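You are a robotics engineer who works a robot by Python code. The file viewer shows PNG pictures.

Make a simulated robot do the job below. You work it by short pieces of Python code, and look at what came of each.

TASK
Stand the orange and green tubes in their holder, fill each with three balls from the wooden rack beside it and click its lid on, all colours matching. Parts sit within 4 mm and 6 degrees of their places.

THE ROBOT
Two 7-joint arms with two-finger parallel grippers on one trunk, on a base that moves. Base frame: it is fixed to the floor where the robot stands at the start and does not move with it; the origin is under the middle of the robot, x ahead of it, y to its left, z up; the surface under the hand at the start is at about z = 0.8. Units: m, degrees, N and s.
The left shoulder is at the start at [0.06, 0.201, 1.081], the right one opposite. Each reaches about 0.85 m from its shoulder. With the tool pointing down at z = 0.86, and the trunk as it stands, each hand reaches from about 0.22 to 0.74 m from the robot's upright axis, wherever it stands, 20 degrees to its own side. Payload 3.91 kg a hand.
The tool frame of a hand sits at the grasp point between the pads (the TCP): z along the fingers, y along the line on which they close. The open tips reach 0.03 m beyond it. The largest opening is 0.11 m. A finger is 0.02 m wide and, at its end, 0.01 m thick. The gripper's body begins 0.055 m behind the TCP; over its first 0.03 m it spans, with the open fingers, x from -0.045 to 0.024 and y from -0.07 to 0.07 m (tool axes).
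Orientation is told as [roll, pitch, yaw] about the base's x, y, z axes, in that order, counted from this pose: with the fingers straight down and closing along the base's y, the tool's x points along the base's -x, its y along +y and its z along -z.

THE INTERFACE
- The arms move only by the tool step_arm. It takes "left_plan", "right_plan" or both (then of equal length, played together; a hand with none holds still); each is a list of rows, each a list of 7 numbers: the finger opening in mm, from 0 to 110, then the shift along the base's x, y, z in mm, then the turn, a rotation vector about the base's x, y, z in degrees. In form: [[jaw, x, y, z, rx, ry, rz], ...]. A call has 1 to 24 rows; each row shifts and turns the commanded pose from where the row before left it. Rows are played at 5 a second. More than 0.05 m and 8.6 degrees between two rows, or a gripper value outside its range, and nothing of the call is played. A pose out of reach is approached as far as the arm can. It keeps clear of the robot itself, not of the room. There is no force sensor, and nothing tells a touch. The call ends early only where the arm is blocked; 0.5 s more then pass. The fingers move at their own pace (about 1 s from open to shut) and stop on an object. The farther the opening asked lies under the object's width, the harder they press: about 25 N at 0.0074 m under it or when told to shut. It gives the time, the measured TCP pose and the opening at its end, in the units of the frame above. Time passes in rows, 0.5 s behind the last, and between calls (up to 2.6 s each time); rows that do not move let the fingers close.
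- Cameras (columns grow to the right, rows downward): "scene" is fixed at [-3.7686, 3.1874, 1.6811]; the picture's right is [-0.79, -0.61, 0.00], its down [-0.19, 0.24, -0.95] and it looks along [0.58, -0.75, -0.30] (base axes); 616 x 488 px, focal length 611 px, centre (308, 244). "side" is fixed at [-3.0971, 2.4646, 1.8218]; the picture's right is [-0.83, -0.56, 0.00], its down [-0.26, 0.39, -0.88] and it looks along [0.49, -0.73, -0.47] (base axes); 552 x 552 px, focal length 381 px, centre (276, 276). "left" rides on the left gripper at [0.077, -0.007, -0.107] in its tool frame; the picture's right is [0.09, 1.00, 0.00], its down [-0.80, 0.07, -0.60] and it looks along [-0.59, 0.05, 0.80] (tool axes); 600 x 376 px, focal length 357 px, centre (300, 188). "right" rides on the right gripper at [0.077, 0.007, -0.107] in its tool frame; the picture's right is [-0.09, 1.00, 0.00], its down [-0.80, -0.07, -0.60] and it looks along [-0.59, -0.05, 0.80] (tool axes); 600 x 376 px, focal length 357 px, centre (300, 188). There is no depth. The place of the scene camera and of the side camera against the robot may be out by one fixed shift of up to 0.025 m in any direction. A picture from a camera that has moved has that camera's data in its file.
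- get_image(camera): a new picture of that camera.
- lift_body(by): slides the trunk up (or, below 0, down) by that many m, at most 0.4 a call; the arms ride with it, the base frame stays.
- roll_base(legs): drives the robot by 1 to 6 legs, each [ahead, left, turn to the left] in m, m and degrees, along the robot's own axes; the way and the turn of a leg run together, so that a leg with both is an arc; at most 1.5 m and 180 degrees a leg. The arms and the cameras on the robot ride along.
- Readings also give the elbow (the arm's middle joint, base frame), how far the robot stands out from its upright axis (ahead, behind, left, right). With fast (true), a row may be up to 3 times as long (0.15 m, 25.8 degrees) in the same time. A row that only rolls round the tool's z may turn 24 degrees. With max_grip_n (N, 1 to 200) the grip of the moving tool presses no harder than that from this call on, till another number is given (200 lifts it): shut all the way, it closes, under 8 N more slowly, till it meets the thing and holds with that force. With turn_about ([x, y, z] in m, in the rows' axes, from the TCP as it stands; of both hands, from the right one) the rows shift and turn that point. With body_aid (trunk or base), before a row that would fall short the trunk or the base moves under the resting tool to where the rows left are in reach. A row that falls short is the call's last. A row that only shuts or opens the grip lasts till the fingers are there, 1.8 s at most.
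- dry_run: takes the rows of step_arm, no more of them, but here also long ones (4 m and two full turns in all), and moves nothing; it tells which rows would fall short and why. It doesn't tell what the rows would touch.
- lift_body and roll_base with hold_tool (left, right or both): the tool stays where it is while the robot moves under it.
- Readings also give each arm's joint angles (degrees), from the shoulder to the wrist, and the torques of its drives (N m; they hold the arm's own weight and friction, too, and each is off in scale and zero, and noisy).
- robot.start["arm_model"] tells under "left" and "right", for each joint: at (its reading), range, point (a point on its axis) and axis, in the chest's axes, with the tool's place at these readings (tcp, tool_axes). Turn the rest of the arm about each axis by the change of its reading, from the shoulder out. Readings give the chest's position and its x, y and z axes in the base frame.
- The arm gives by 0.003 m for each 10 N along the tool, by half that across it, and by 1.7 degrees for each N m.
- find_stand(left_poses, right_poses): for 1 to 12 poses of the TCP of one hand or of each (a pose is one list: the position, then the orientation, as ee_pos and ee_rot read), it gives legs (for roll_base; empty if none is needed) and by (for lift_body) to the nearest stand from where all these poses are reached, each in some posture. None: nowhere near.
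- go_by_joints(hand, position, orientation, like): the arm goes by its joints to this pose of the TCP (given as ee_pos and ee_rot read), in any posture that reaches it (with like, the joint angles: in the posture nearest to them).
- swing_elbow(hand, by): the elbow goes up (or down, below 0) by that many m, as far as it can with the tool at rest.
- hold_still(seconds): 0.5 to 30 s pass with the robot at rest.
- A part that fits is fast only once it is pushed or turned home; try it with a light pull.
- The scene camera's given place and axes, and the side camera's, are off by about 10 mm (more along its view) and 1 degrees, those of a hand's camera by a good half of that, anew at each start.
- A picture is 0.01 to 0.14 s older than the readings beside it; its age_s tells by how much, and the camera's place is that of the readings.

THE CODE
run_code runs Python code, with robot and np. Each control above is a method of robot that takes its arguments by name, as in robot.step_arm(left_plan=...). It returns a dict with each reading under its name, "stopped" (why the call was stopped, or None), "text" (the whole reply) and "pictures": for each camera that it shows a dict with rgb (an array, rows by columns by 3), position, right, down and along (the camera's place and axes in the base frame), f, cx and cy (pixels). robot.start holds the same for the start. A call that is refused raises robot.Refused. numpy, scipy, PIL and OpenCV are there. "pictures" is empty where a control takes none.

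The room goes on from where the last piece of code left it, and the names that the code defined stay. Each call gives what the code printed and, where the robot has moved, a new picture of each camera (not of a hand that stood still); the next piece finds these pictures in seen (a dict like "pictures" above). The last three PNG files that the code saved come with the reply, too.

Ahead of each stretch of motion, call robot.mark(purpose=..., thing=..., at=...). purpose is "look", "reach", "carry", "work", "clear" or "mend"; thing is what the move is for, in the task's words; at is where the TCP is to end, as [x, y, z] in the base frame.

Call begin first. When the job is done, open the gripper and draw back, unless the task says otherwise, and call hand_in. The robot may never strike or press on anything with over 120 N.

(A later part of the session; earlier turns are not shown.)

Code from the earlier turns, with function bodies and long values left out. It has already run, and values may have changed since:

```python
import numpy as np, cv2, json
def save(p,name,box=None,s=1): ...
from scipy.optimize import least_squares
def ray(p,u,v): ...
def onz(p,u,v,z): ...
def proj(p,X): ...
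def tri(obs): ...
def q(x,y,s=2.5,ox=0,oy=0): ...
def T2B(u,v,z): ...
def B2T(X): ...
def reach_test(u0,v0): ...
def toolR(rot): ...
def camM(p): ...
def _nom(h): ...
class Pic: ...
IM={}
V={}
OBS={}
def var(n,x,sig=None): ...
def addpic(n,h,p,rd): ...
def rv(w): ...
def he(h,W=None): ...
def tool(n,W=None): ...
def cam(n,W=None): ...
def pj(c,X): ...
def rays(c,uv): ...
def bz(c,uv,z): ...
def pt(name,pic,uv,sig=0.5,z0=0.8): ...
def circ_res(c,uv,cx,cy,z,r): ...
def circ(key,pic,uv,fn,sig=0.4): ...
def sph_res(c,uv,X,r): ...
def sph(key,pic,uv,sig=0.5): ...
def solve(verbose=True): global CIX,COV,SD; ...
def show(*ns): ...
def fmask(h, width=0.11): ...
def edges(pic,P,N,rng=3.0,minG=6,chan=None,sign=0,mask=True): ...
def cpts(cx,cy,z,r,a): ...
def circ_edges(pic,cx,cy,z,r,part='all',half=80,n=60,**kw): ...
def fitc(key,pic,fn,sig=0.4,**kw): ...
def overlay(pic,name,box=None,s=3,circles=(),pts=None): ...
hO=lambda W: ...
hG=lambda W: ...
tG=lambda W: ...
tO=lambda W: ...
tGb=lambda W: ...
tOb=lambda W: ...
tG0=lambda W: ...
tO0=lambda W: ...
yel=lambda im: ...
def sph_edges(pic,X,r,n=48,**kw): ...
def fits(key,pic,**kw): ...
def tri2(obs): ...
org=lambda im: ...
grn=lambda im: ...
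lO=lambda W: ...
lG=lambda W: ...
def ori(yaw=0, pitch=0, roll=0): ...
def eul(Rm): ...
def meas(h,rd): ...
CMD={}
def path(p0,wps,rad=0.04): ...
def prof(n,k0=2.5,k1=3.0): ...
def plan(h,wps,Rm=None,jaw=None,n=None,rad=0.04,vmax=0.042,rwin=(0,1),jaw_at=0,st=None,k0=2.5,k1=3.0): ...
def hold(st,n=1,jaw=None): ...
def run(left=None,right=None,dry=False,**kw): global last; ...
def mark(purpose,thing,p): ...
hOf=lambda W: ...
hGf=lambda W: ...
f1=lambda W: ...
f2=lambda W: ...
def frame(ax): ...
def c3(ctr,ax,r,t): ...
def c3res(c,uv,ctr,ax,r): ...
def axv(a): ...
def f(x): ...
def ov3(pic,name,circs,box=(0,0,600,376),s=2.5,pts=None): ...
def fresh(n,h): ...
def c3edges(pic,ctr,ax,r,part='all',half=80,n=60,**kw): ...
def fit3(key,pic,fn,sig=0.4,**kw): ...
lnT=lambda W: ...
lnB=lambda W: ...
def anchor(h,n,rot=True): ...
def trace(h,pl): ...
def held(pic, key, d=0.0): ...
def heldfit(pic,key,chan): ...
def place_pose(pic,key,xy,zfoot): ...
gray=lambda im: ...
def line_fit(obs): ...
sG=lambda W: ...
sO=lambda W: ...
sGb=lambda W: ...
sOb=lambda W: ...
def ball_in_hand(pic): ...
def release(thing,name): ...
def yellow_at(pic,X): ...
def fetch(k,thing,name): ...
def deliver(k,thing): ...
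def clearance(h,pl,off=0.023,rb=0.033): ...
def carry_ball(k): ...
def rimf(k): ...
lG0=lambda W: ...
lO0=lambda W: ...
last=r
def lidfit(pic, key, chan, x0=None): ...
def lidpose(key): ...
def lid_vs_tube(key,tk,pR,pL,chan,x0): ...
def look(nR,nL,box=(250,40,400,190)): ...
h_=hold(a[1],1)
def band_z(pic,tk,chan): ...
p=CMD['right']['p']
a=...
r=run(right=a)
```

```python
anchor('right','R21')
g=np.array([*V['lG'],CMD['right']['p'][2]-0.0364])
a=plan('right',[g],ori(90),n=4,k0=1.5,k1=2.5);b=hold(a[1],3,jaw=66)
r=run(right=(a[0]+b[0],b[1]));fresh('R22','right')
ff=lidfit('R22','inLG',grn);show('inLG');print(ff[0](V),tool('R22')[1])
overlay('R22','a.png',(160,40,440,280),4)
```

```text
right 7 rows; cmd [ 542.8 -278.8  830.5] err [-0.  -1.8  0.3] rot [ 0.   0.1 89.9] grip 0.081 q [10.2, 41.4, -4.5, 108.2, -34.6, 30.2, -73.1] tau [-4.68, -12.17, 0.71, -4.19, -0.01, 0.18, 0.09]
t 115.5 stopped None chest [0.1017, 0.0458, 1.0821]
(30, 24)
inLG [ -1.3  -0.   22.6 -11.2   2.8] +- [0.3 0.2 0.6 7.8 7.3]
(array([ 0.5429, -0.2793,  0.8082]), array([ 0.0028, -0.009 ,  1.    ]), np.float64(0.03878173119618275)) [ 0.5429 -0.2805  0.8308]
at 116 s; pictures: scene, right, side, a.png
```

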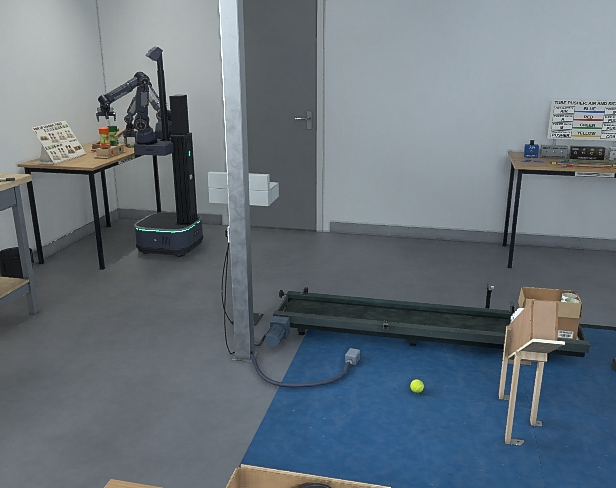

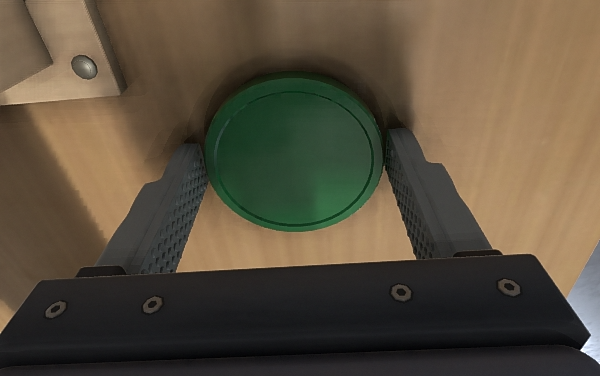

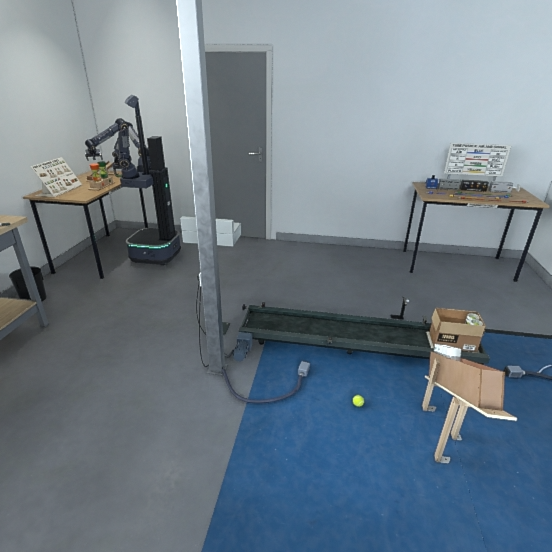

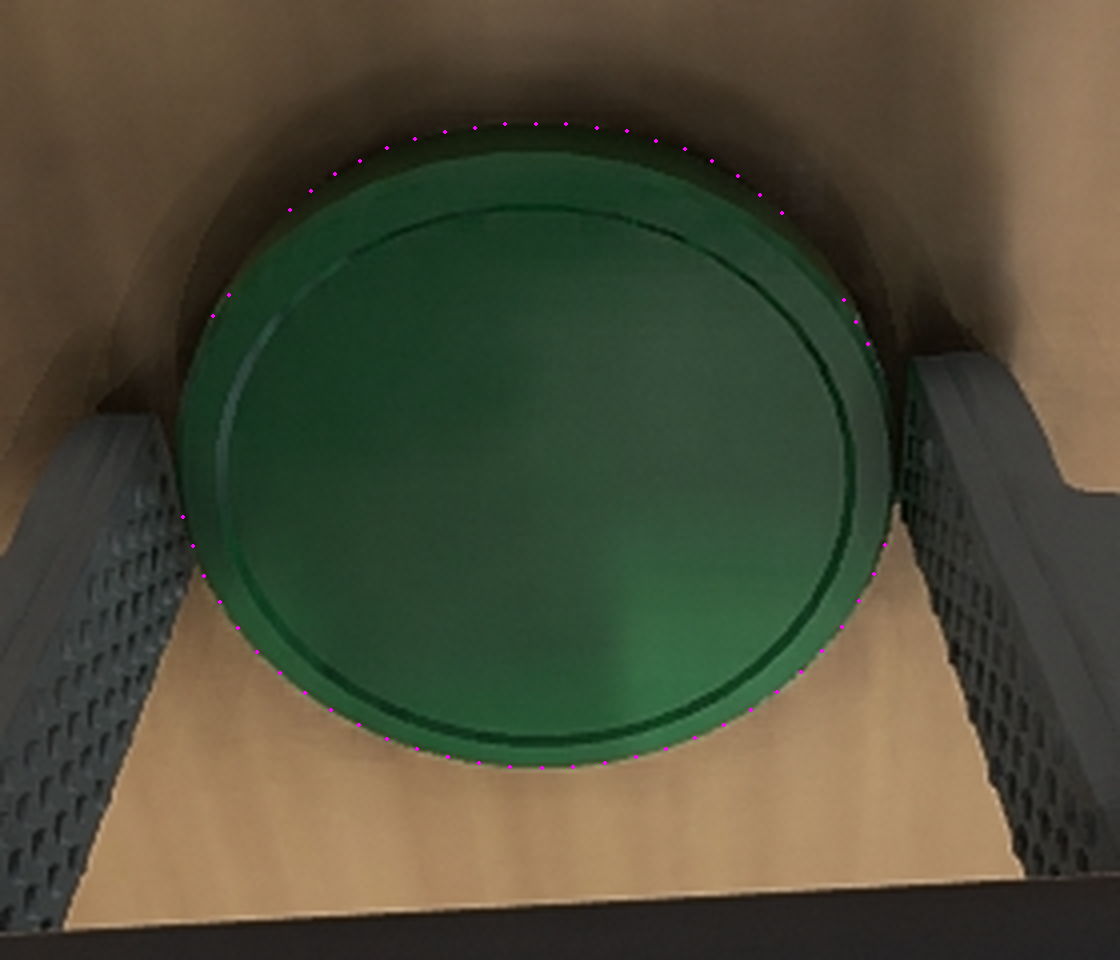

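```python
anchor('right','R22',rot=False)
p=CMD['right']['p'];xy=V['sG2']-np.array([0.0,0.0016])
a=plan('right',[(p[0],p[1],1.085),(*xy,1.10),(*xy,1.063)],rad=[0.13,0.035],vmax=0.044,k0=3,k1=3.5)
for p_,_ in trace('right',a): print(np.round(p_,3),end=' ')
mark('carry','green lid',[*V['sG2'],1.045])
r=run(right=a)
look('R23','L17',box=(200,60,350,210))
```

```text
[ 0.543 -0.281  0.842] [ 0.543 -0.281  0.871] [ 0.543 -0.281  0.912] [ 0.543 -0.281  0.954] [ 0.542 -0.277  0.996] [ 0.541 -0.262  1.035] [ 0.538 -0.235  1.066] [ 0.534 -0.197  1.084] [ 0.529 -0.156  1.09 ] [ 0.525 -0.114  1.092] [ 0.52  -0.073  1.094] [ 0.515 -0.031  1.096] [0.511 0.011 1.098] [0.507 0.047 1.094] [0.505 0.06  1.072] [0.505 0.06  1.063] right 16 rows; cmd [ 505.2   60.5 1063. ] err [-0.4  1.7  0.6] rot [ 0.2 -0.2 89.9] grip 0.081 q [-32.7, 37.7, 14.7, 89.1, -24.1, 70.8, -32.7] tau [-4.29, -11.58, 1.26, -6.74, 0.02, 0.18, 0.07]
t 119.9 stopped None chest [0.0999, 0.0473, 1.0808]
at 120 s; pictures: scene, right, side, a.png, b.png
```

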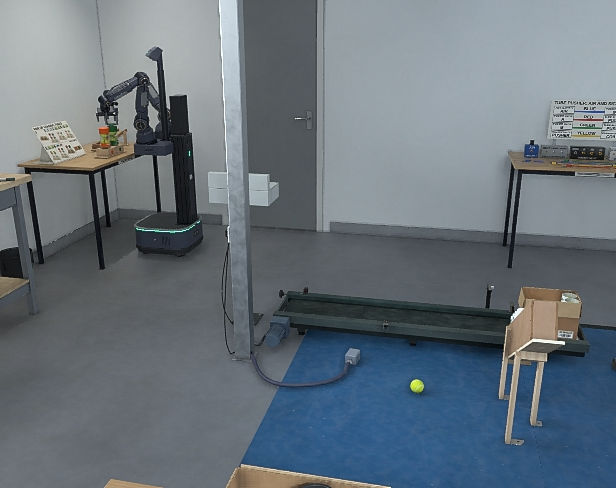

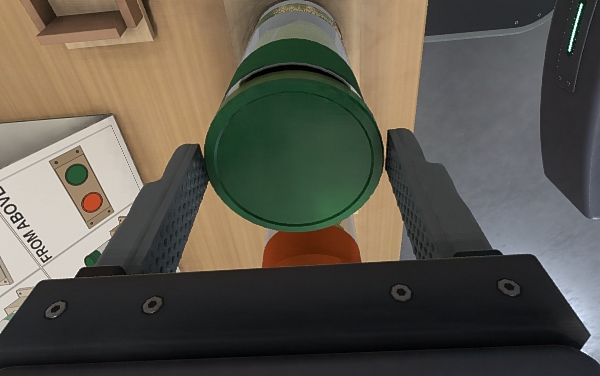

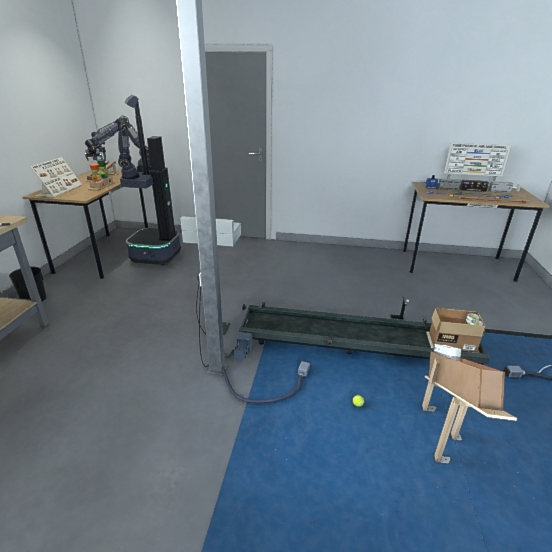

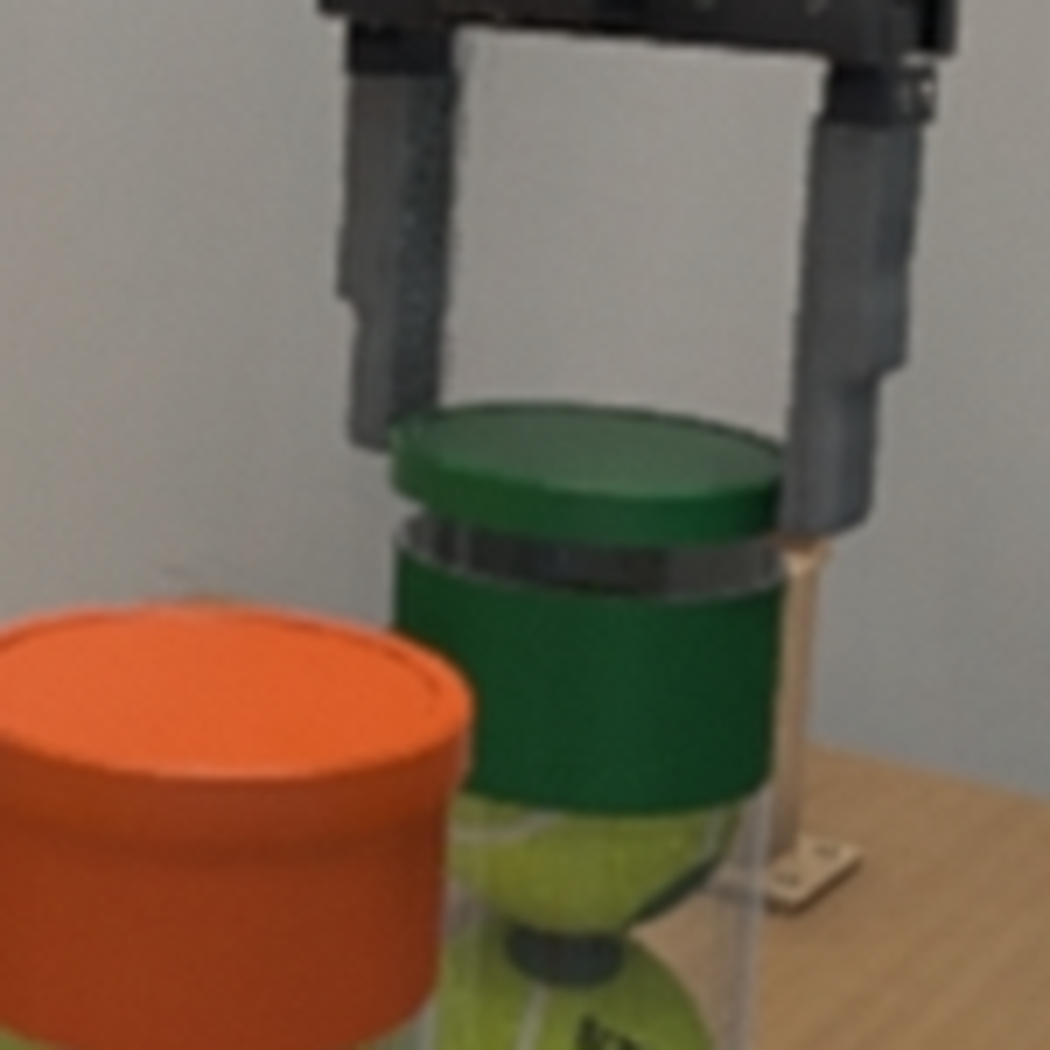

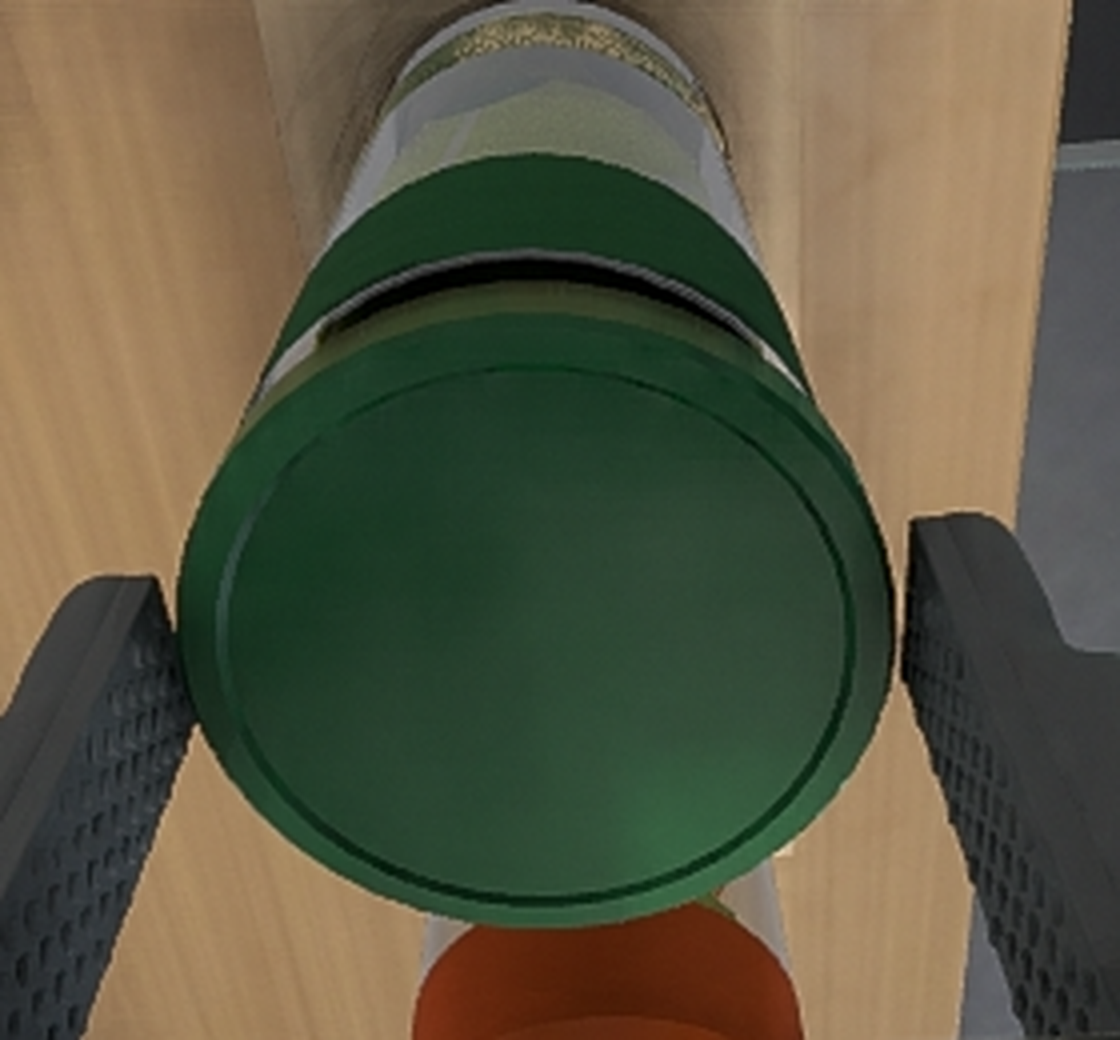

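```python
Rm,t=tool('R23')
gT,g0,gsT,gsB=lid_vs_tube('LG','sG2','R23','L17',grn,[*(t+Rm@V['inLG'][:3]),0,0])
Rm,t=tool('R23');print(t,Rm.T@(V['LG'][:3]-t),eul(Rm))
overlay('L17','a.png',(220,80,320,170),11,[gsT(V),gsB(V),(*gT(V)[0],gT(V)[2]),(*g0(V)[0],gT(V)[2])]);overlay('R23','b.png',(180,20,420,250),5,[gsT(V),gsB(V)])
```

```text
[30, 30, 30, 30, 30, 30, 28, 21] [(('LGT', 'R23'), 0.3), (('LG0', 'R23'), 0.2), (('sG2', 'R23'), 0.3), (('sG2b', 'R23'), 0.2), (('LGT', 'L17'), 0.1), (('LG0', 'L17'), 0.4), (('sG2', 'L17'), 0.3), (('sG2b', 'L17'), 0.3)]
lid top [0.5047 0.0634 1.0411] tilt deg [ 0.1223 -0.0339] +- [0.3077 0.2653] bottom [0.5047 0.0634 1.032 ] tube [0.5053 0.062 ] [1.0209] offset mm [-0.6414  1.4164] +- [0.1597 0.134 ]
[0.5049 0.0622 1.0634] [-0.0012  0.0001  0.0223] [ 0.1627 -0.0417 89.8828]
at 120 s; pictures: a.png, b.png
```

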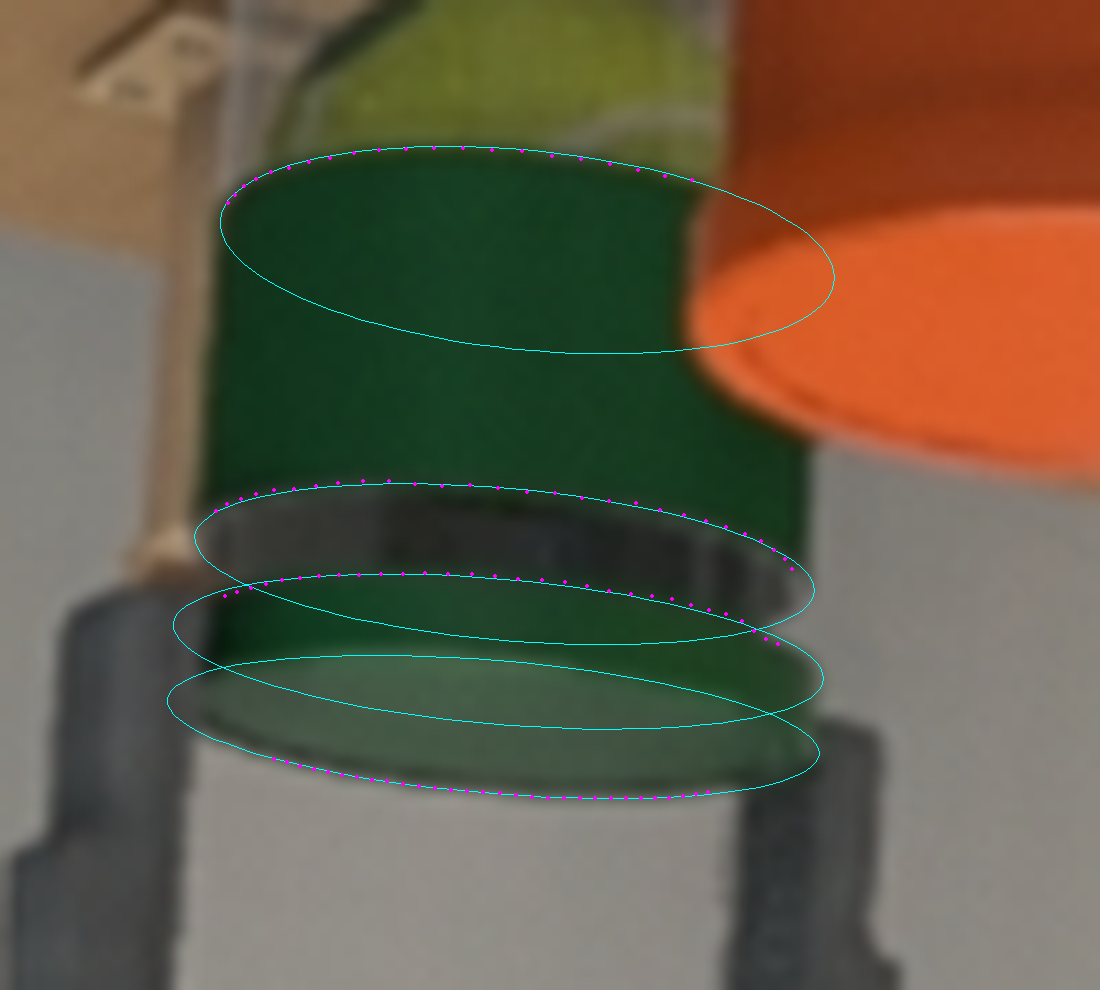

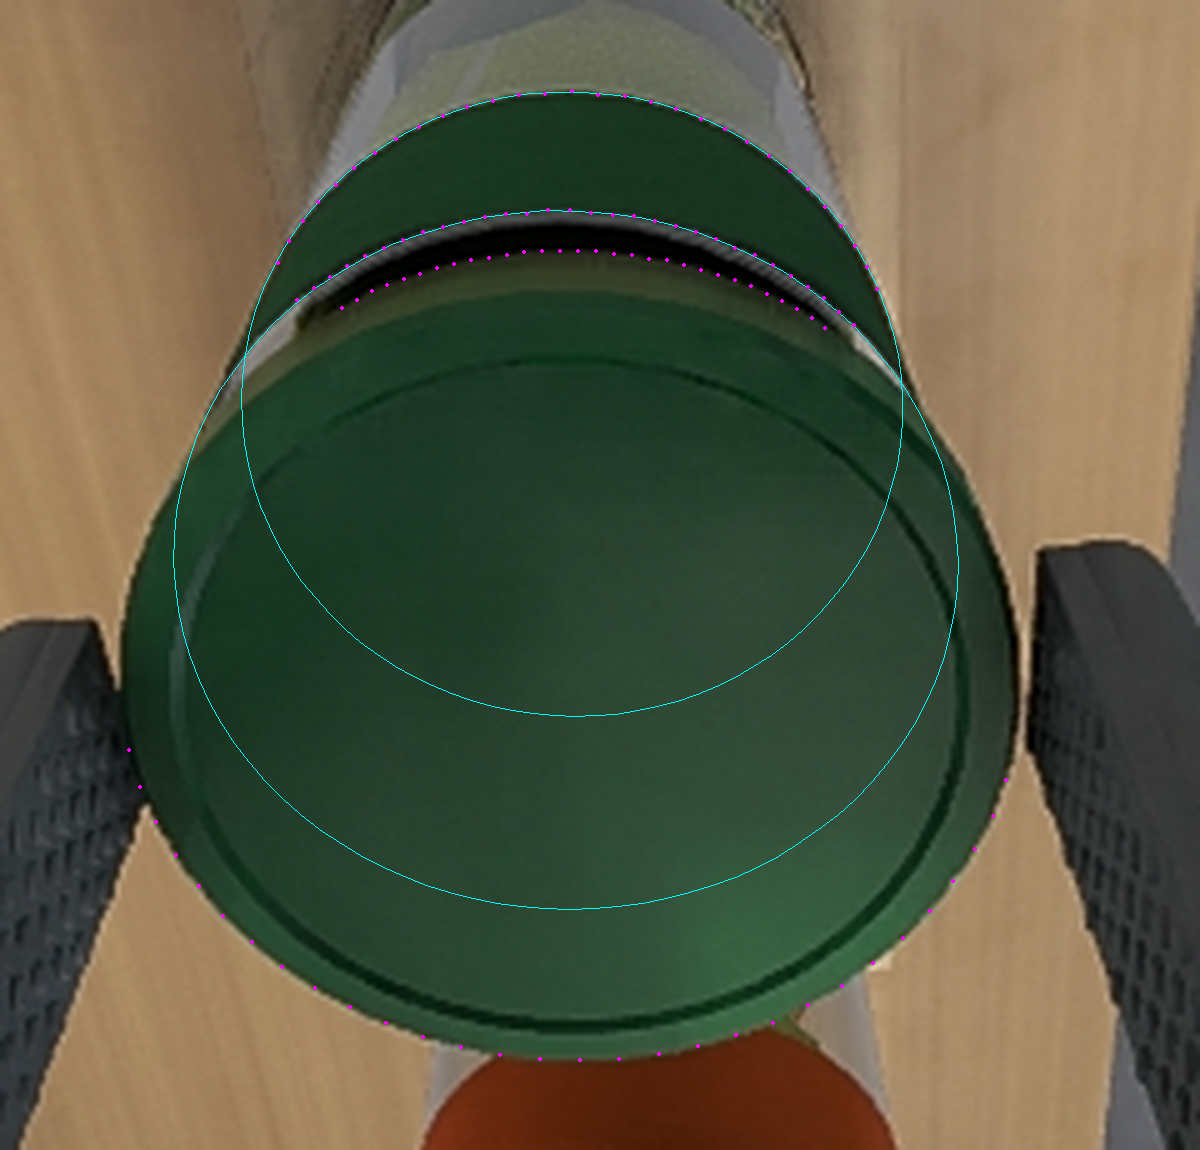

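```python
anchor('right','R23',rot=False)
p=CMD['right']['p']+[0.0006,-0.0014,0]
a=plan('right',[(p[0],p[1],1.058),(p[0],p[1],1.046)],n=4,k0=1,k1=1,rad=0.002);b=plan('right',[(p[0],p[1],1.0345)],st=a[1],n=4,k0=.5,k1=1);h_=hold(b[1],1)
mark('work','green lid',[p[0],p[1],1.044])
r=run(right=(a[0]+b[0]+h_[0],h_[1]))
look('R24','L18',box=(200,60,350,210))
```

```text
right 9 rows; cmd [ 505.5   60.8 1034.5] err [ 0.5 -2.   6.6] rot [-0.3 -0.5 90. ] grip 0.0811 q [-31.9, 38.8, 14.2, 91.7, -25.1, 66.7, -32.3] tau [-2.44, -5.81, -0.66, -2.06, -0.04, 0.22, 0.01]
t 122.0 stopped None chest [0.0995, 0.046, 1.0817]
at 122 s; pictures: scene, right, side, a.png, b.png
```

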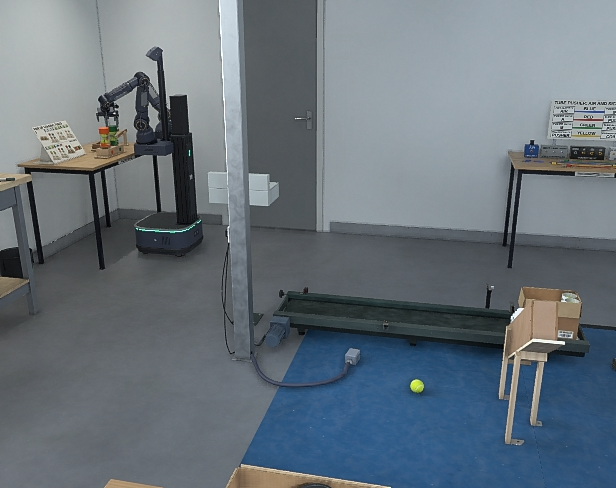

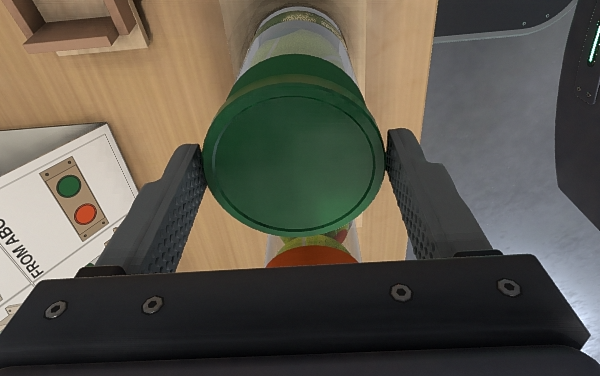

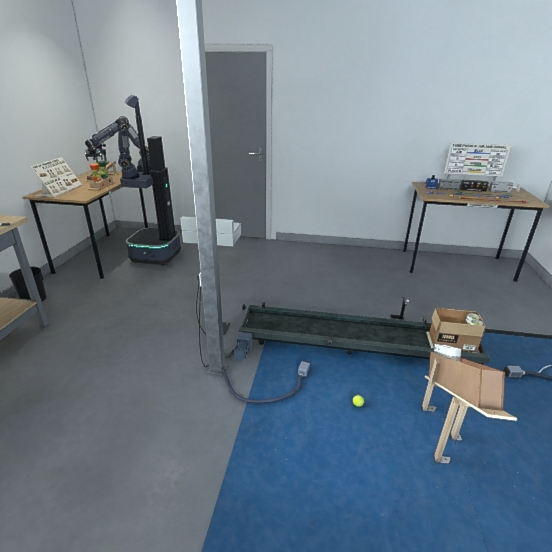

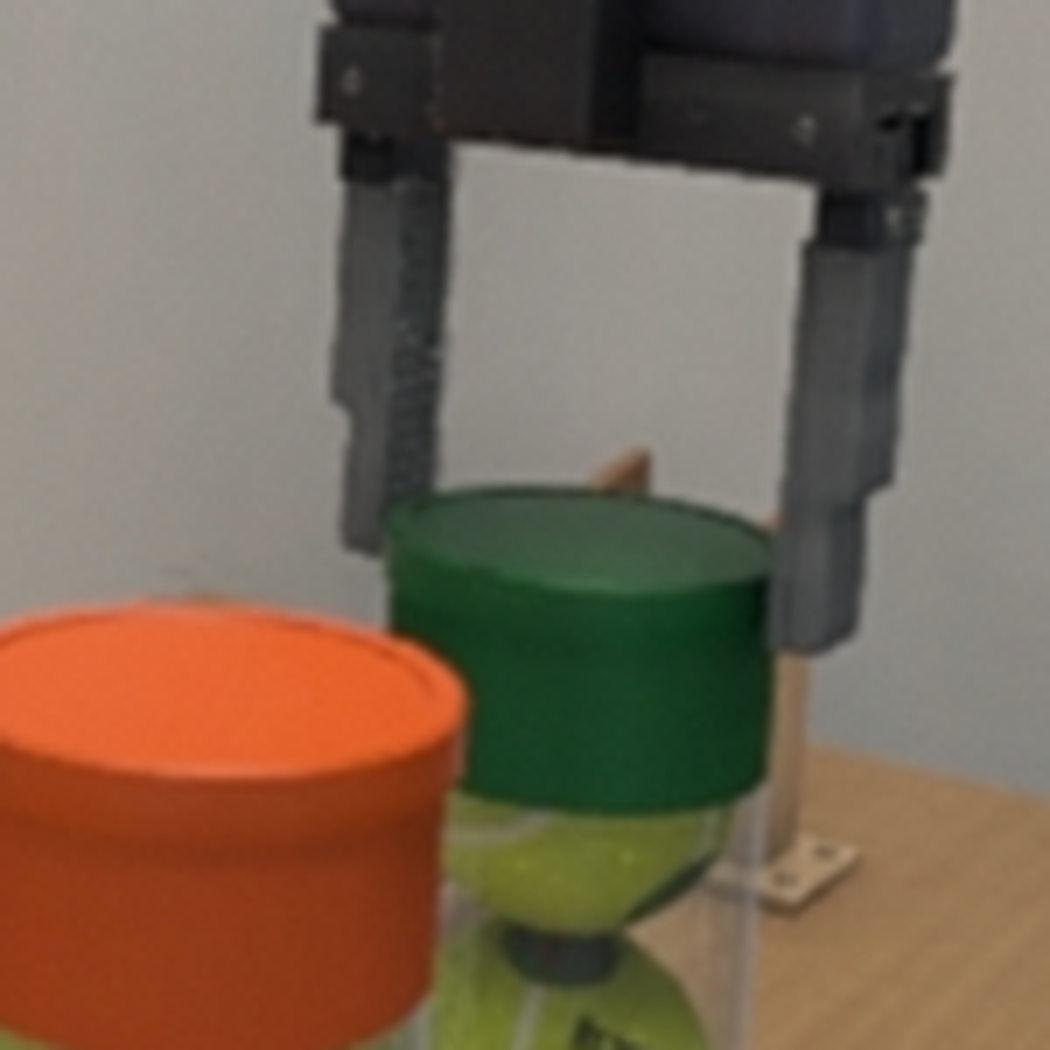

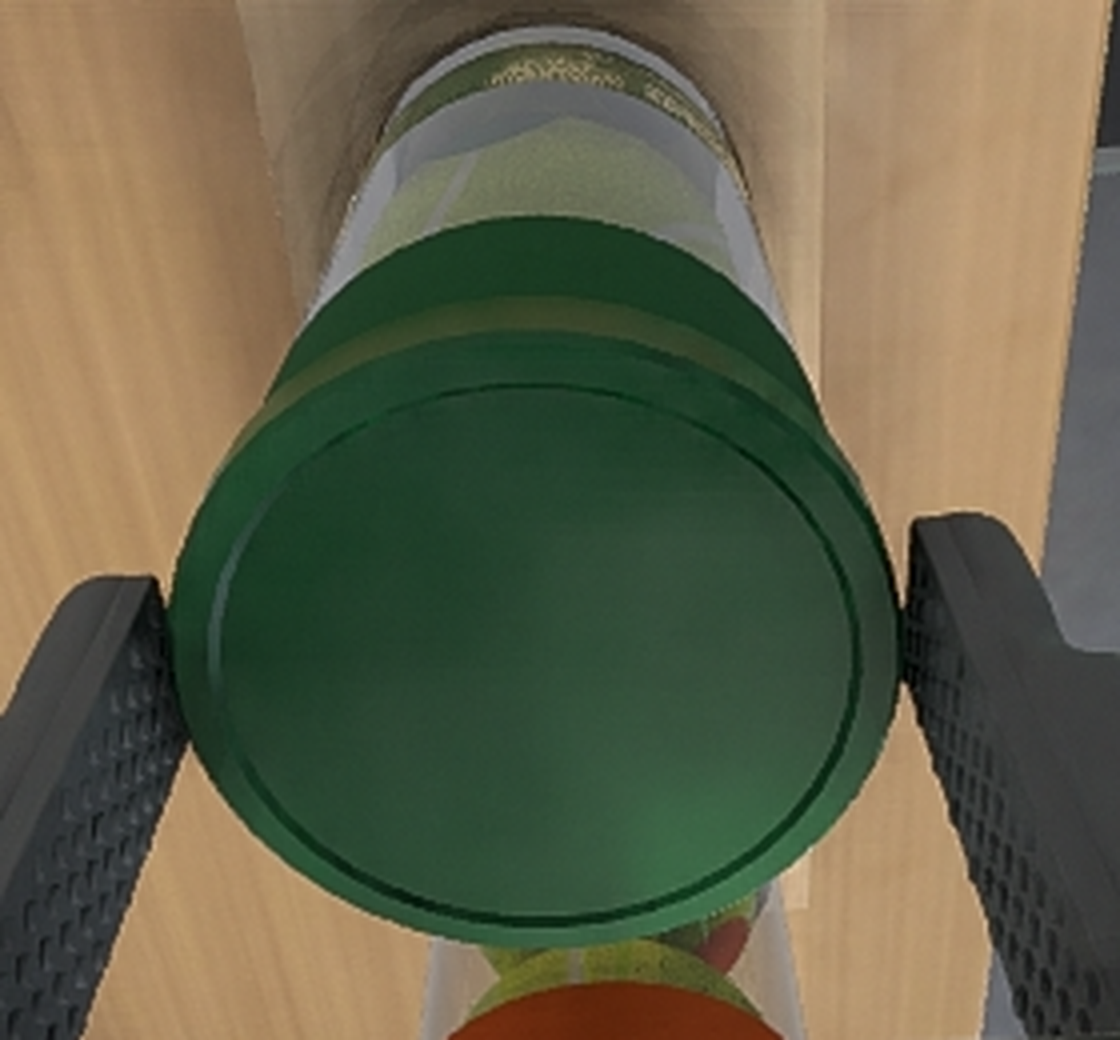

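```python
p=CMD['right']['p']
r=run(right=plan('right',[(p[0],p[1],1.049)],n=4,k0=1,k1=1.5))
look('R25','L19',box=(200,60,350,210))
print([round(band_z(n,'sG2',grn),4) for n in('L17','L18','L19')])
```

```text
right 4 rows; cmd [ 505.5   60.8 1049. ] err [ 0.7 -1.  -1.1] rot [ 0.1 -0.1 89.9] grip 0.081 q [-32.1, 38.3, 14.3, 90.8, -24.7, 68.5, -32.6] tau [-4.73, -12.74, 2.17, -7.18, 0.12, 0.21, 0.04]
t 123.1 stopped None chest [0.0998, 0.0459, 1.0818]
[np.float64(0.9823), np.float64(0.983), np.float64(0.9901)]
at 123 s; pictures: scene, right, side, a.png, b.png
```

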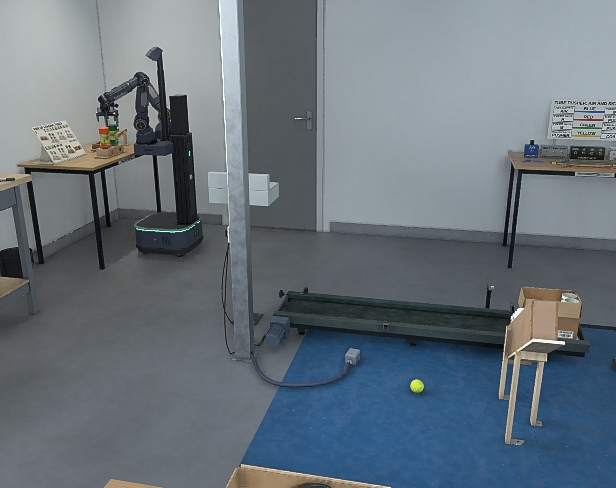

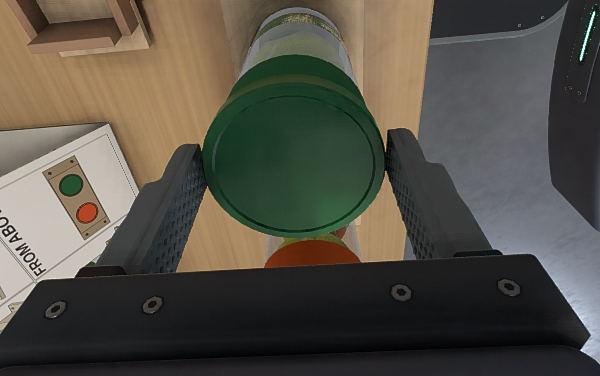

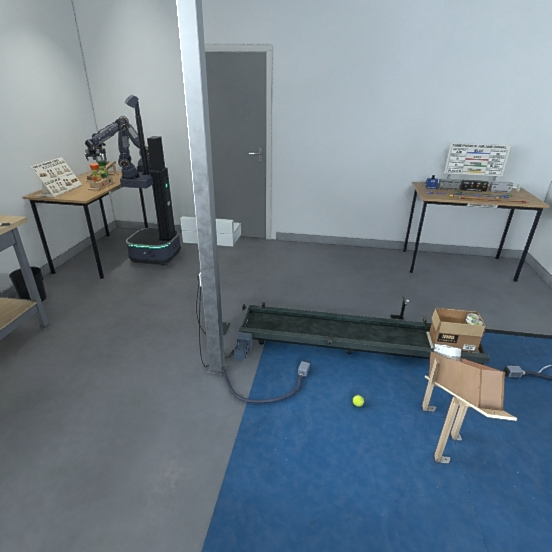

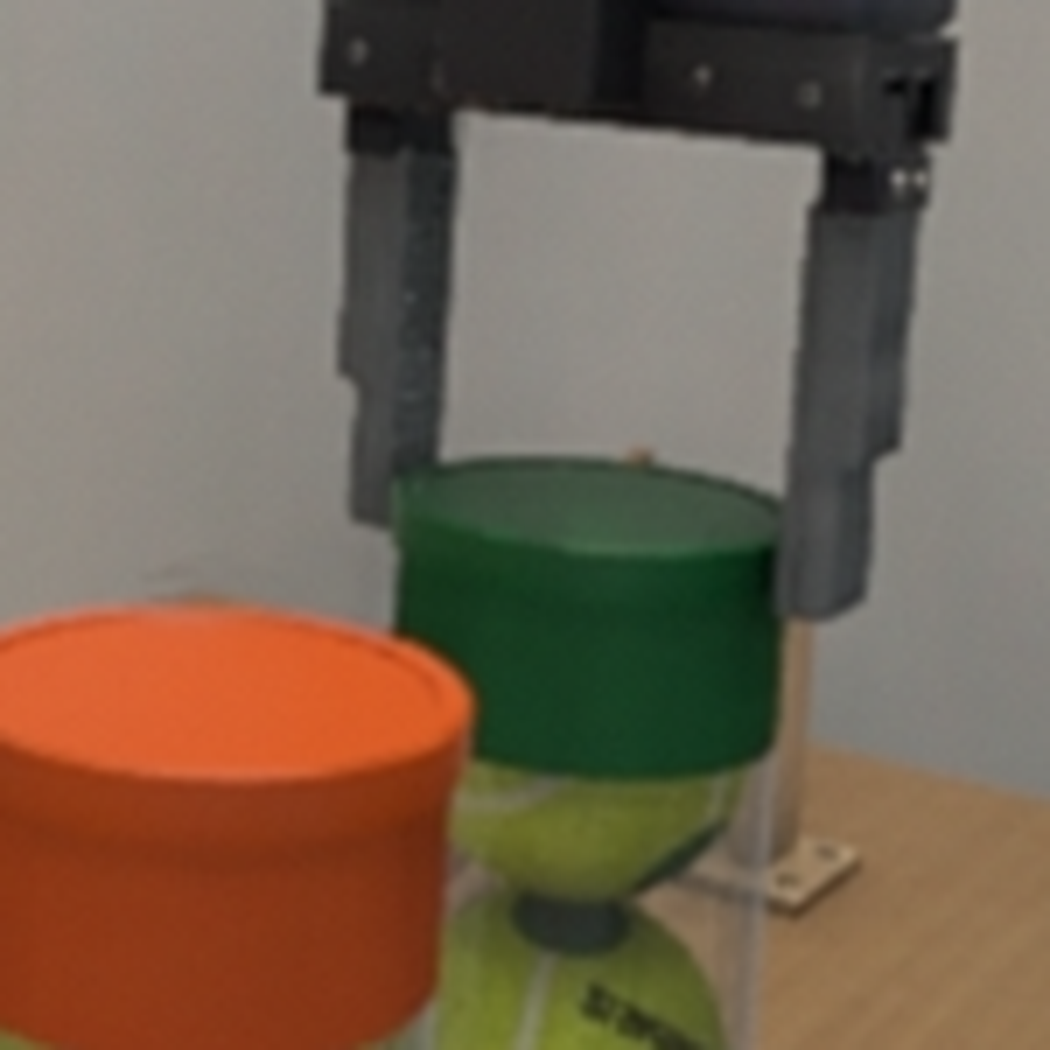

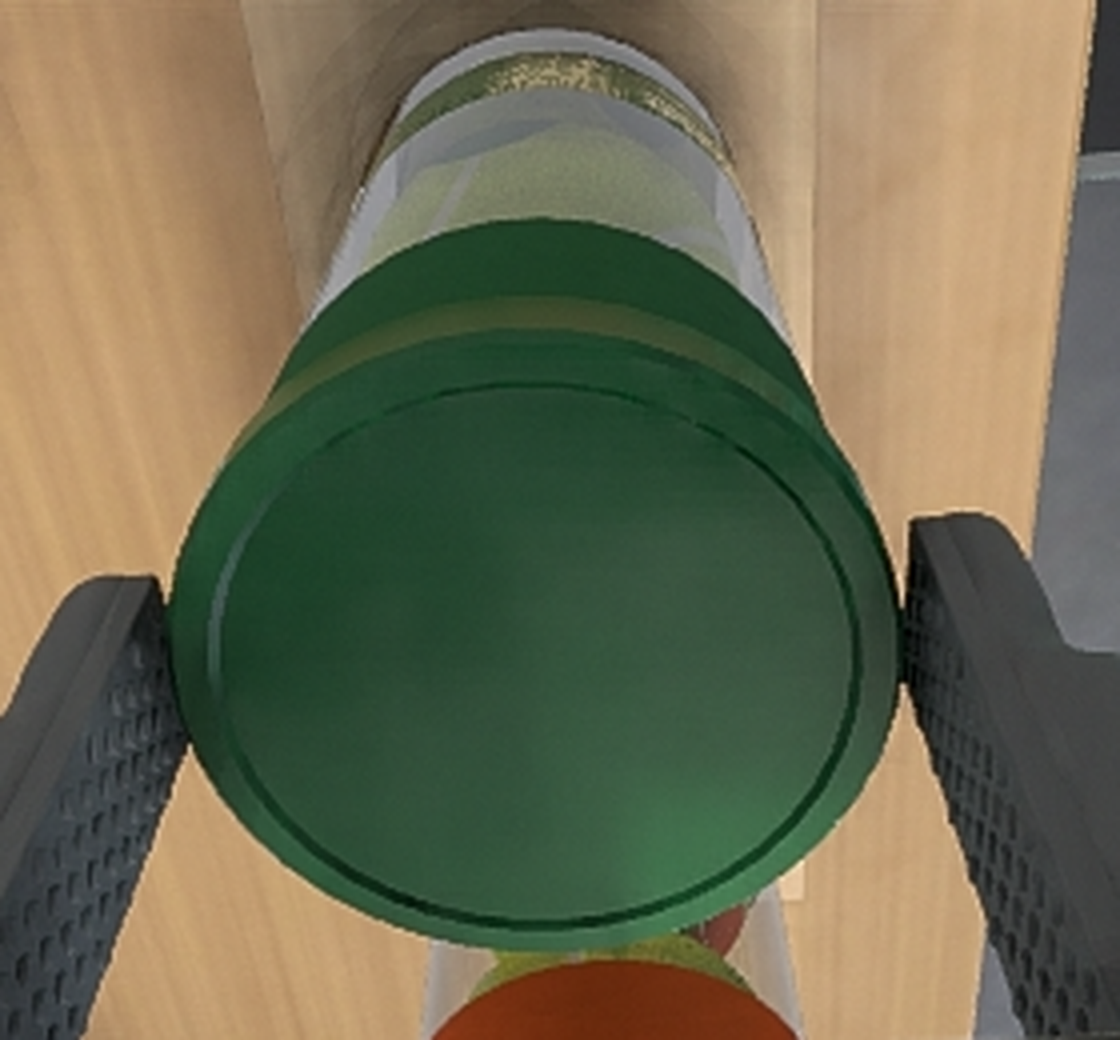

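```python
p=CMD['right']['p']
r=run(right=plan('right',[(p[0],p[1],1.039)],n=3,k0=1,k1=1.5))
end=np.array([0.47,-0.07,1.17])
mark('clear','green lid',end)
r=run(right=hold(CMD['right'],1,jaw=110));assert r['right_grip_width']>0.1
r=run(right=plan('right',[(p[0],p[1],1.125),end],rad=0.045,vmax=0.04))
fresh('R26','right');addpic('L20','left',robot.get_image(camera='left')['pictures']['left'],last)
print('band z',band_z('L20','sO2',org),band_z('L20','sG2',grn),'expected',V['zs'][0]-V['tube'][0]+V['zb'][0])
var('fO',[*V['sO2'],1.022]);var('fG',[*V['sG2'],1.022])
for g_ in(5,3,2):
    for k,ch in(('fO',org),('fG',grn)):
        for pc in('R26','L20'): print(fitc(k,pc,(lambda W,k=k:(*W[k],W['lid'][1])),part='far',half=60,chan=ch,sign=-1,rng=g_,minG=3),end=' ')
    solve(False)
show('fO','fG','hO','hG','zs')
save(np.rot90(IM['L20'].rgb[0:200,190:410],2).copy(),'a.png',None,5);overlay('R26','b.png',(100,20,450,280),3.5,[(*V['fO'],V['lid'][1]),(*V['fG'],V['lid'][1])])
save(robot.get_image(camera='scene')['pictures']['scene'],'c.png',(20,90,150,180),9)
```

```text
right 3 rows; cmd [ 505.5   60.8 1039. ] err [-0.6 -1.1  1.9] rot [ 0.   0.  89.9] grip 0.081 q [-32.1, 39.0, 14.1, 91.4, -25.1, 67.3, -32.2] tau [-3.7, -10.69, 0.7, -5.9, -0.04, 0.16, 0.06]
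t 123.9 stopped None chest [0.0995, 0.0458, 1.082]
right 1 rows; cmd [ 505.5   60.8 1039. ] err [ 0.1 -1.9  0.7] rot [ 0.1  0.1 89.9] grip 0.1099 q [-32.1, 39.2, 14.0, 91.5, -25.1, 67.0, -32.2] tau [-4.17, -12.43, 1.78, -6.25, -0.02, 0.14, 0.09]
t 124.8 stopped None chest [0.0997, 0.0458, 1.0818]
right 8 rows; cmd [ 470.  -70. 1170.] err [-1.1 -1.2 -0.1] rot [ 0.1  0.  89.9] grip 0.1099 q [-23.9, 13.3, 15.1, 95.3, -18.9, 85.2, -46.8] tau [-3.42, -5.75, 1.2, -7.5, -0.15, 0.26, 0.06]
t 126.9 stopped None chest [0.0996, 0.0454, 1.0818]
band z 0.9818929004351373 0.9827982165684892 expected 0.9821283417710246
0 30 30 30 0 30 30 30 0 30 30 30 fO [ 498.   191.3 1026.4] +- [12.3 17.4  5.9]
fG [ 503.9   60.4 1023.6] +- [0.7 1.1 0.9]
hO [505.6 185.3] +- [0.3 0.3]
hG [505.9  61.3] +- [0.3 0.3]
zs [1020.9] +- [0.5]
at 127 s; pictures: scene, right, side, a.png, b.png, c.png
```

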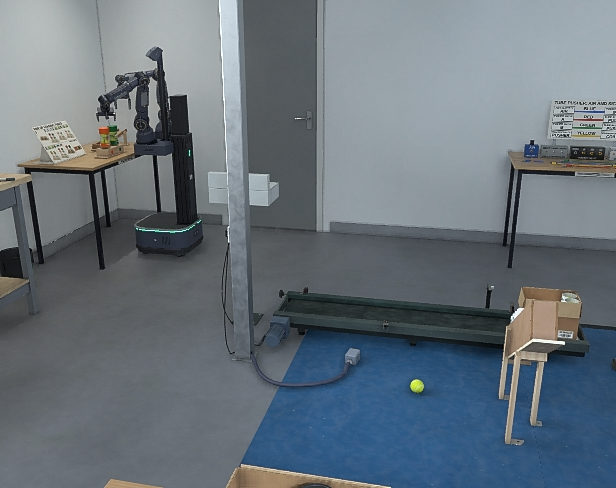

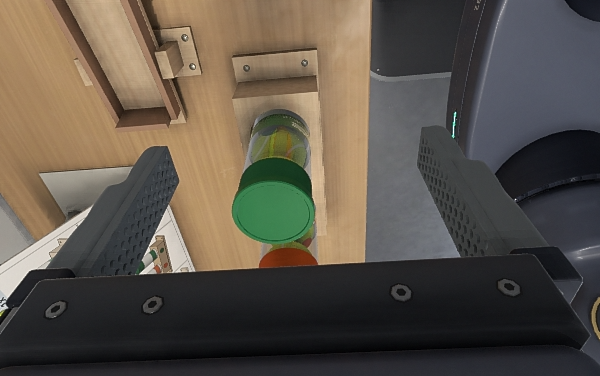

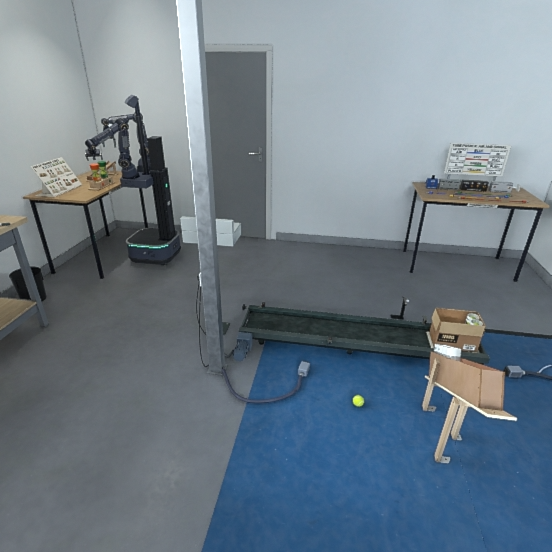

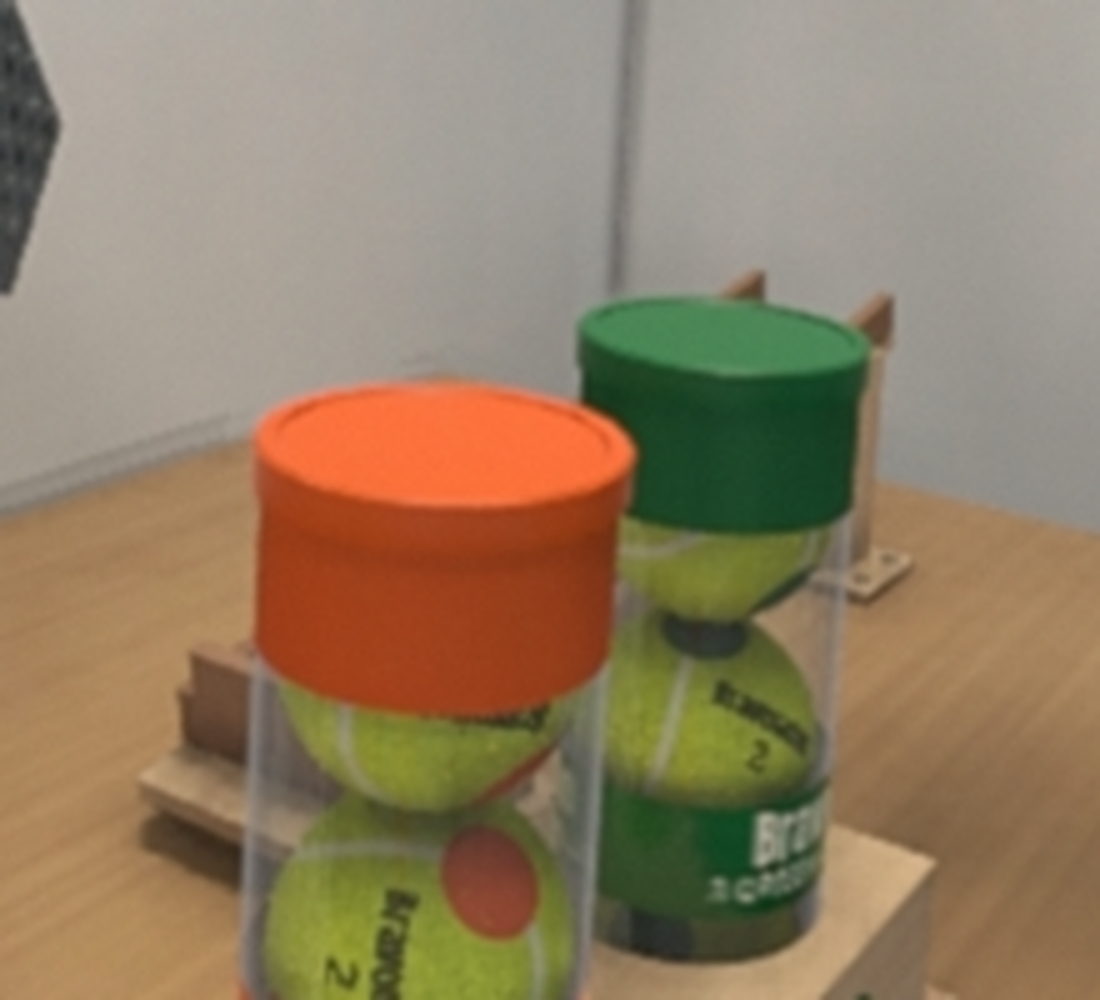

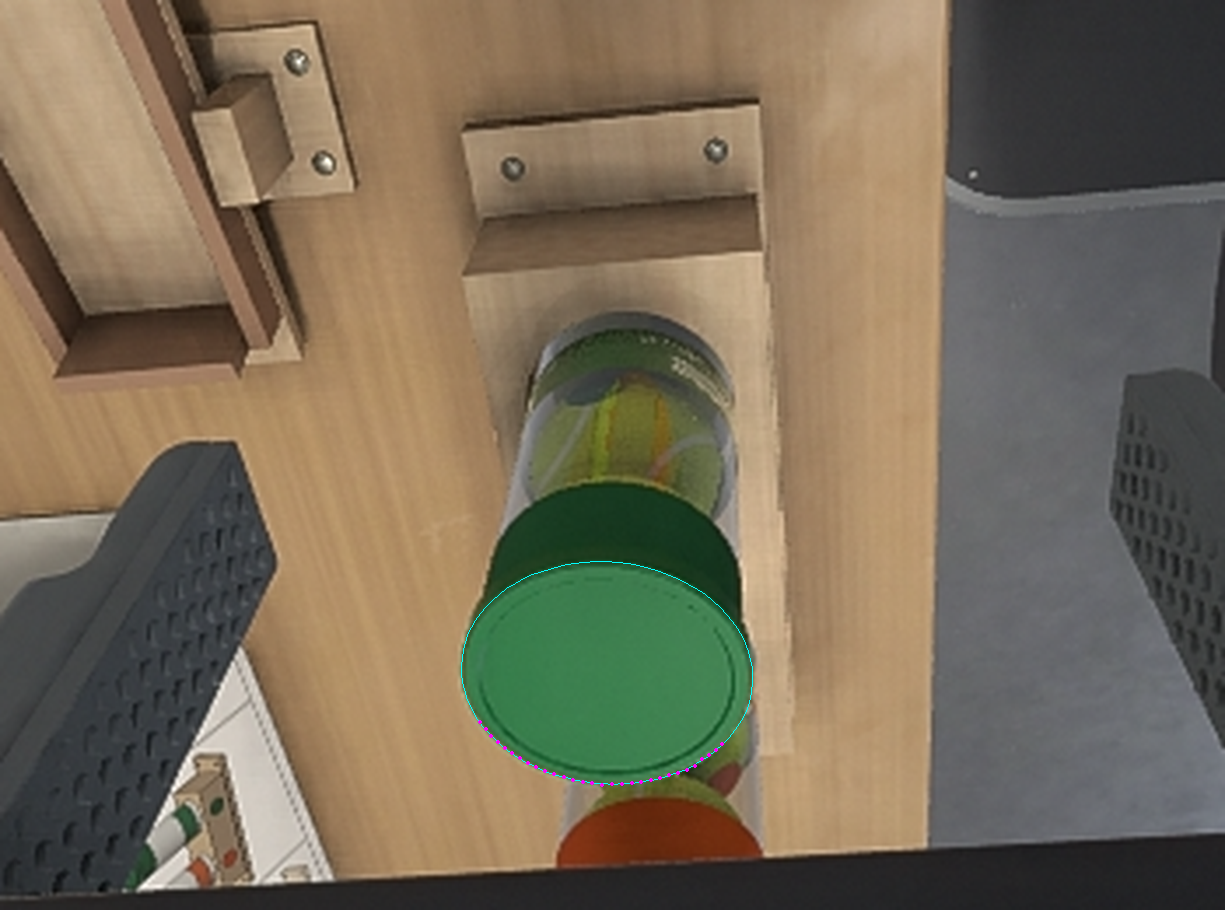

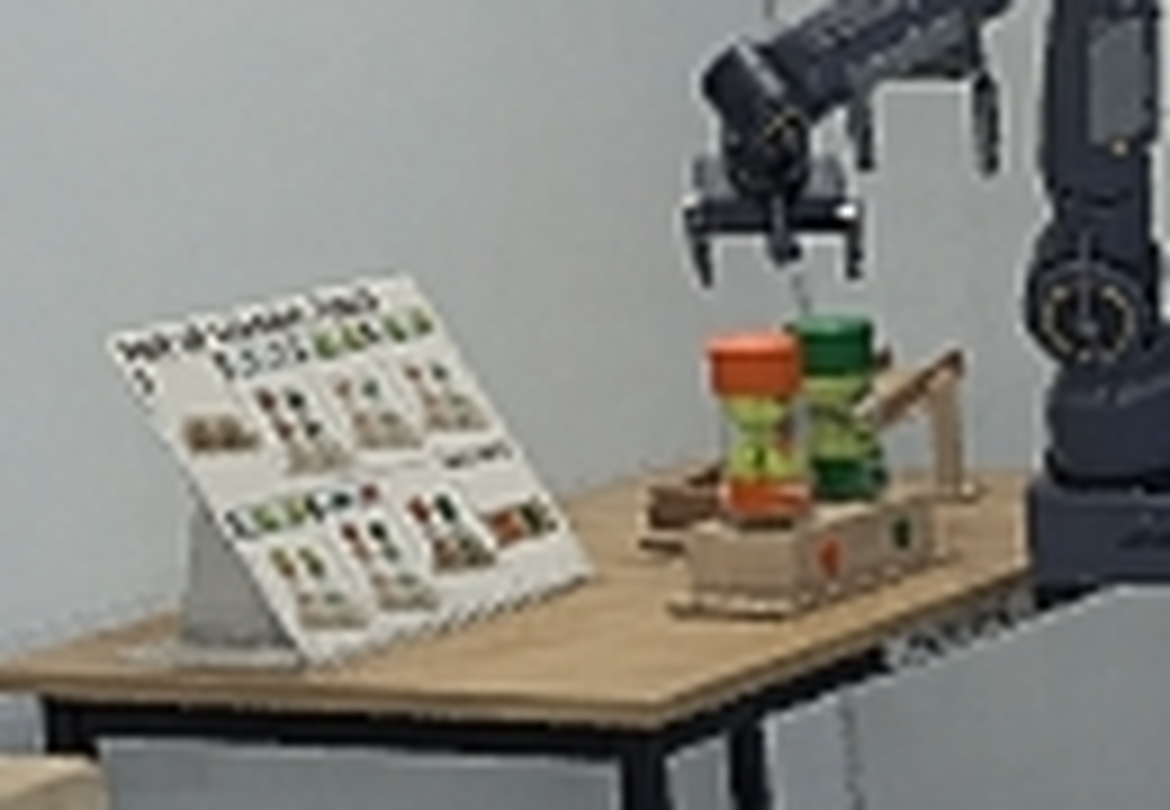

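Request:
hand_in()

```text
Handed in.
```

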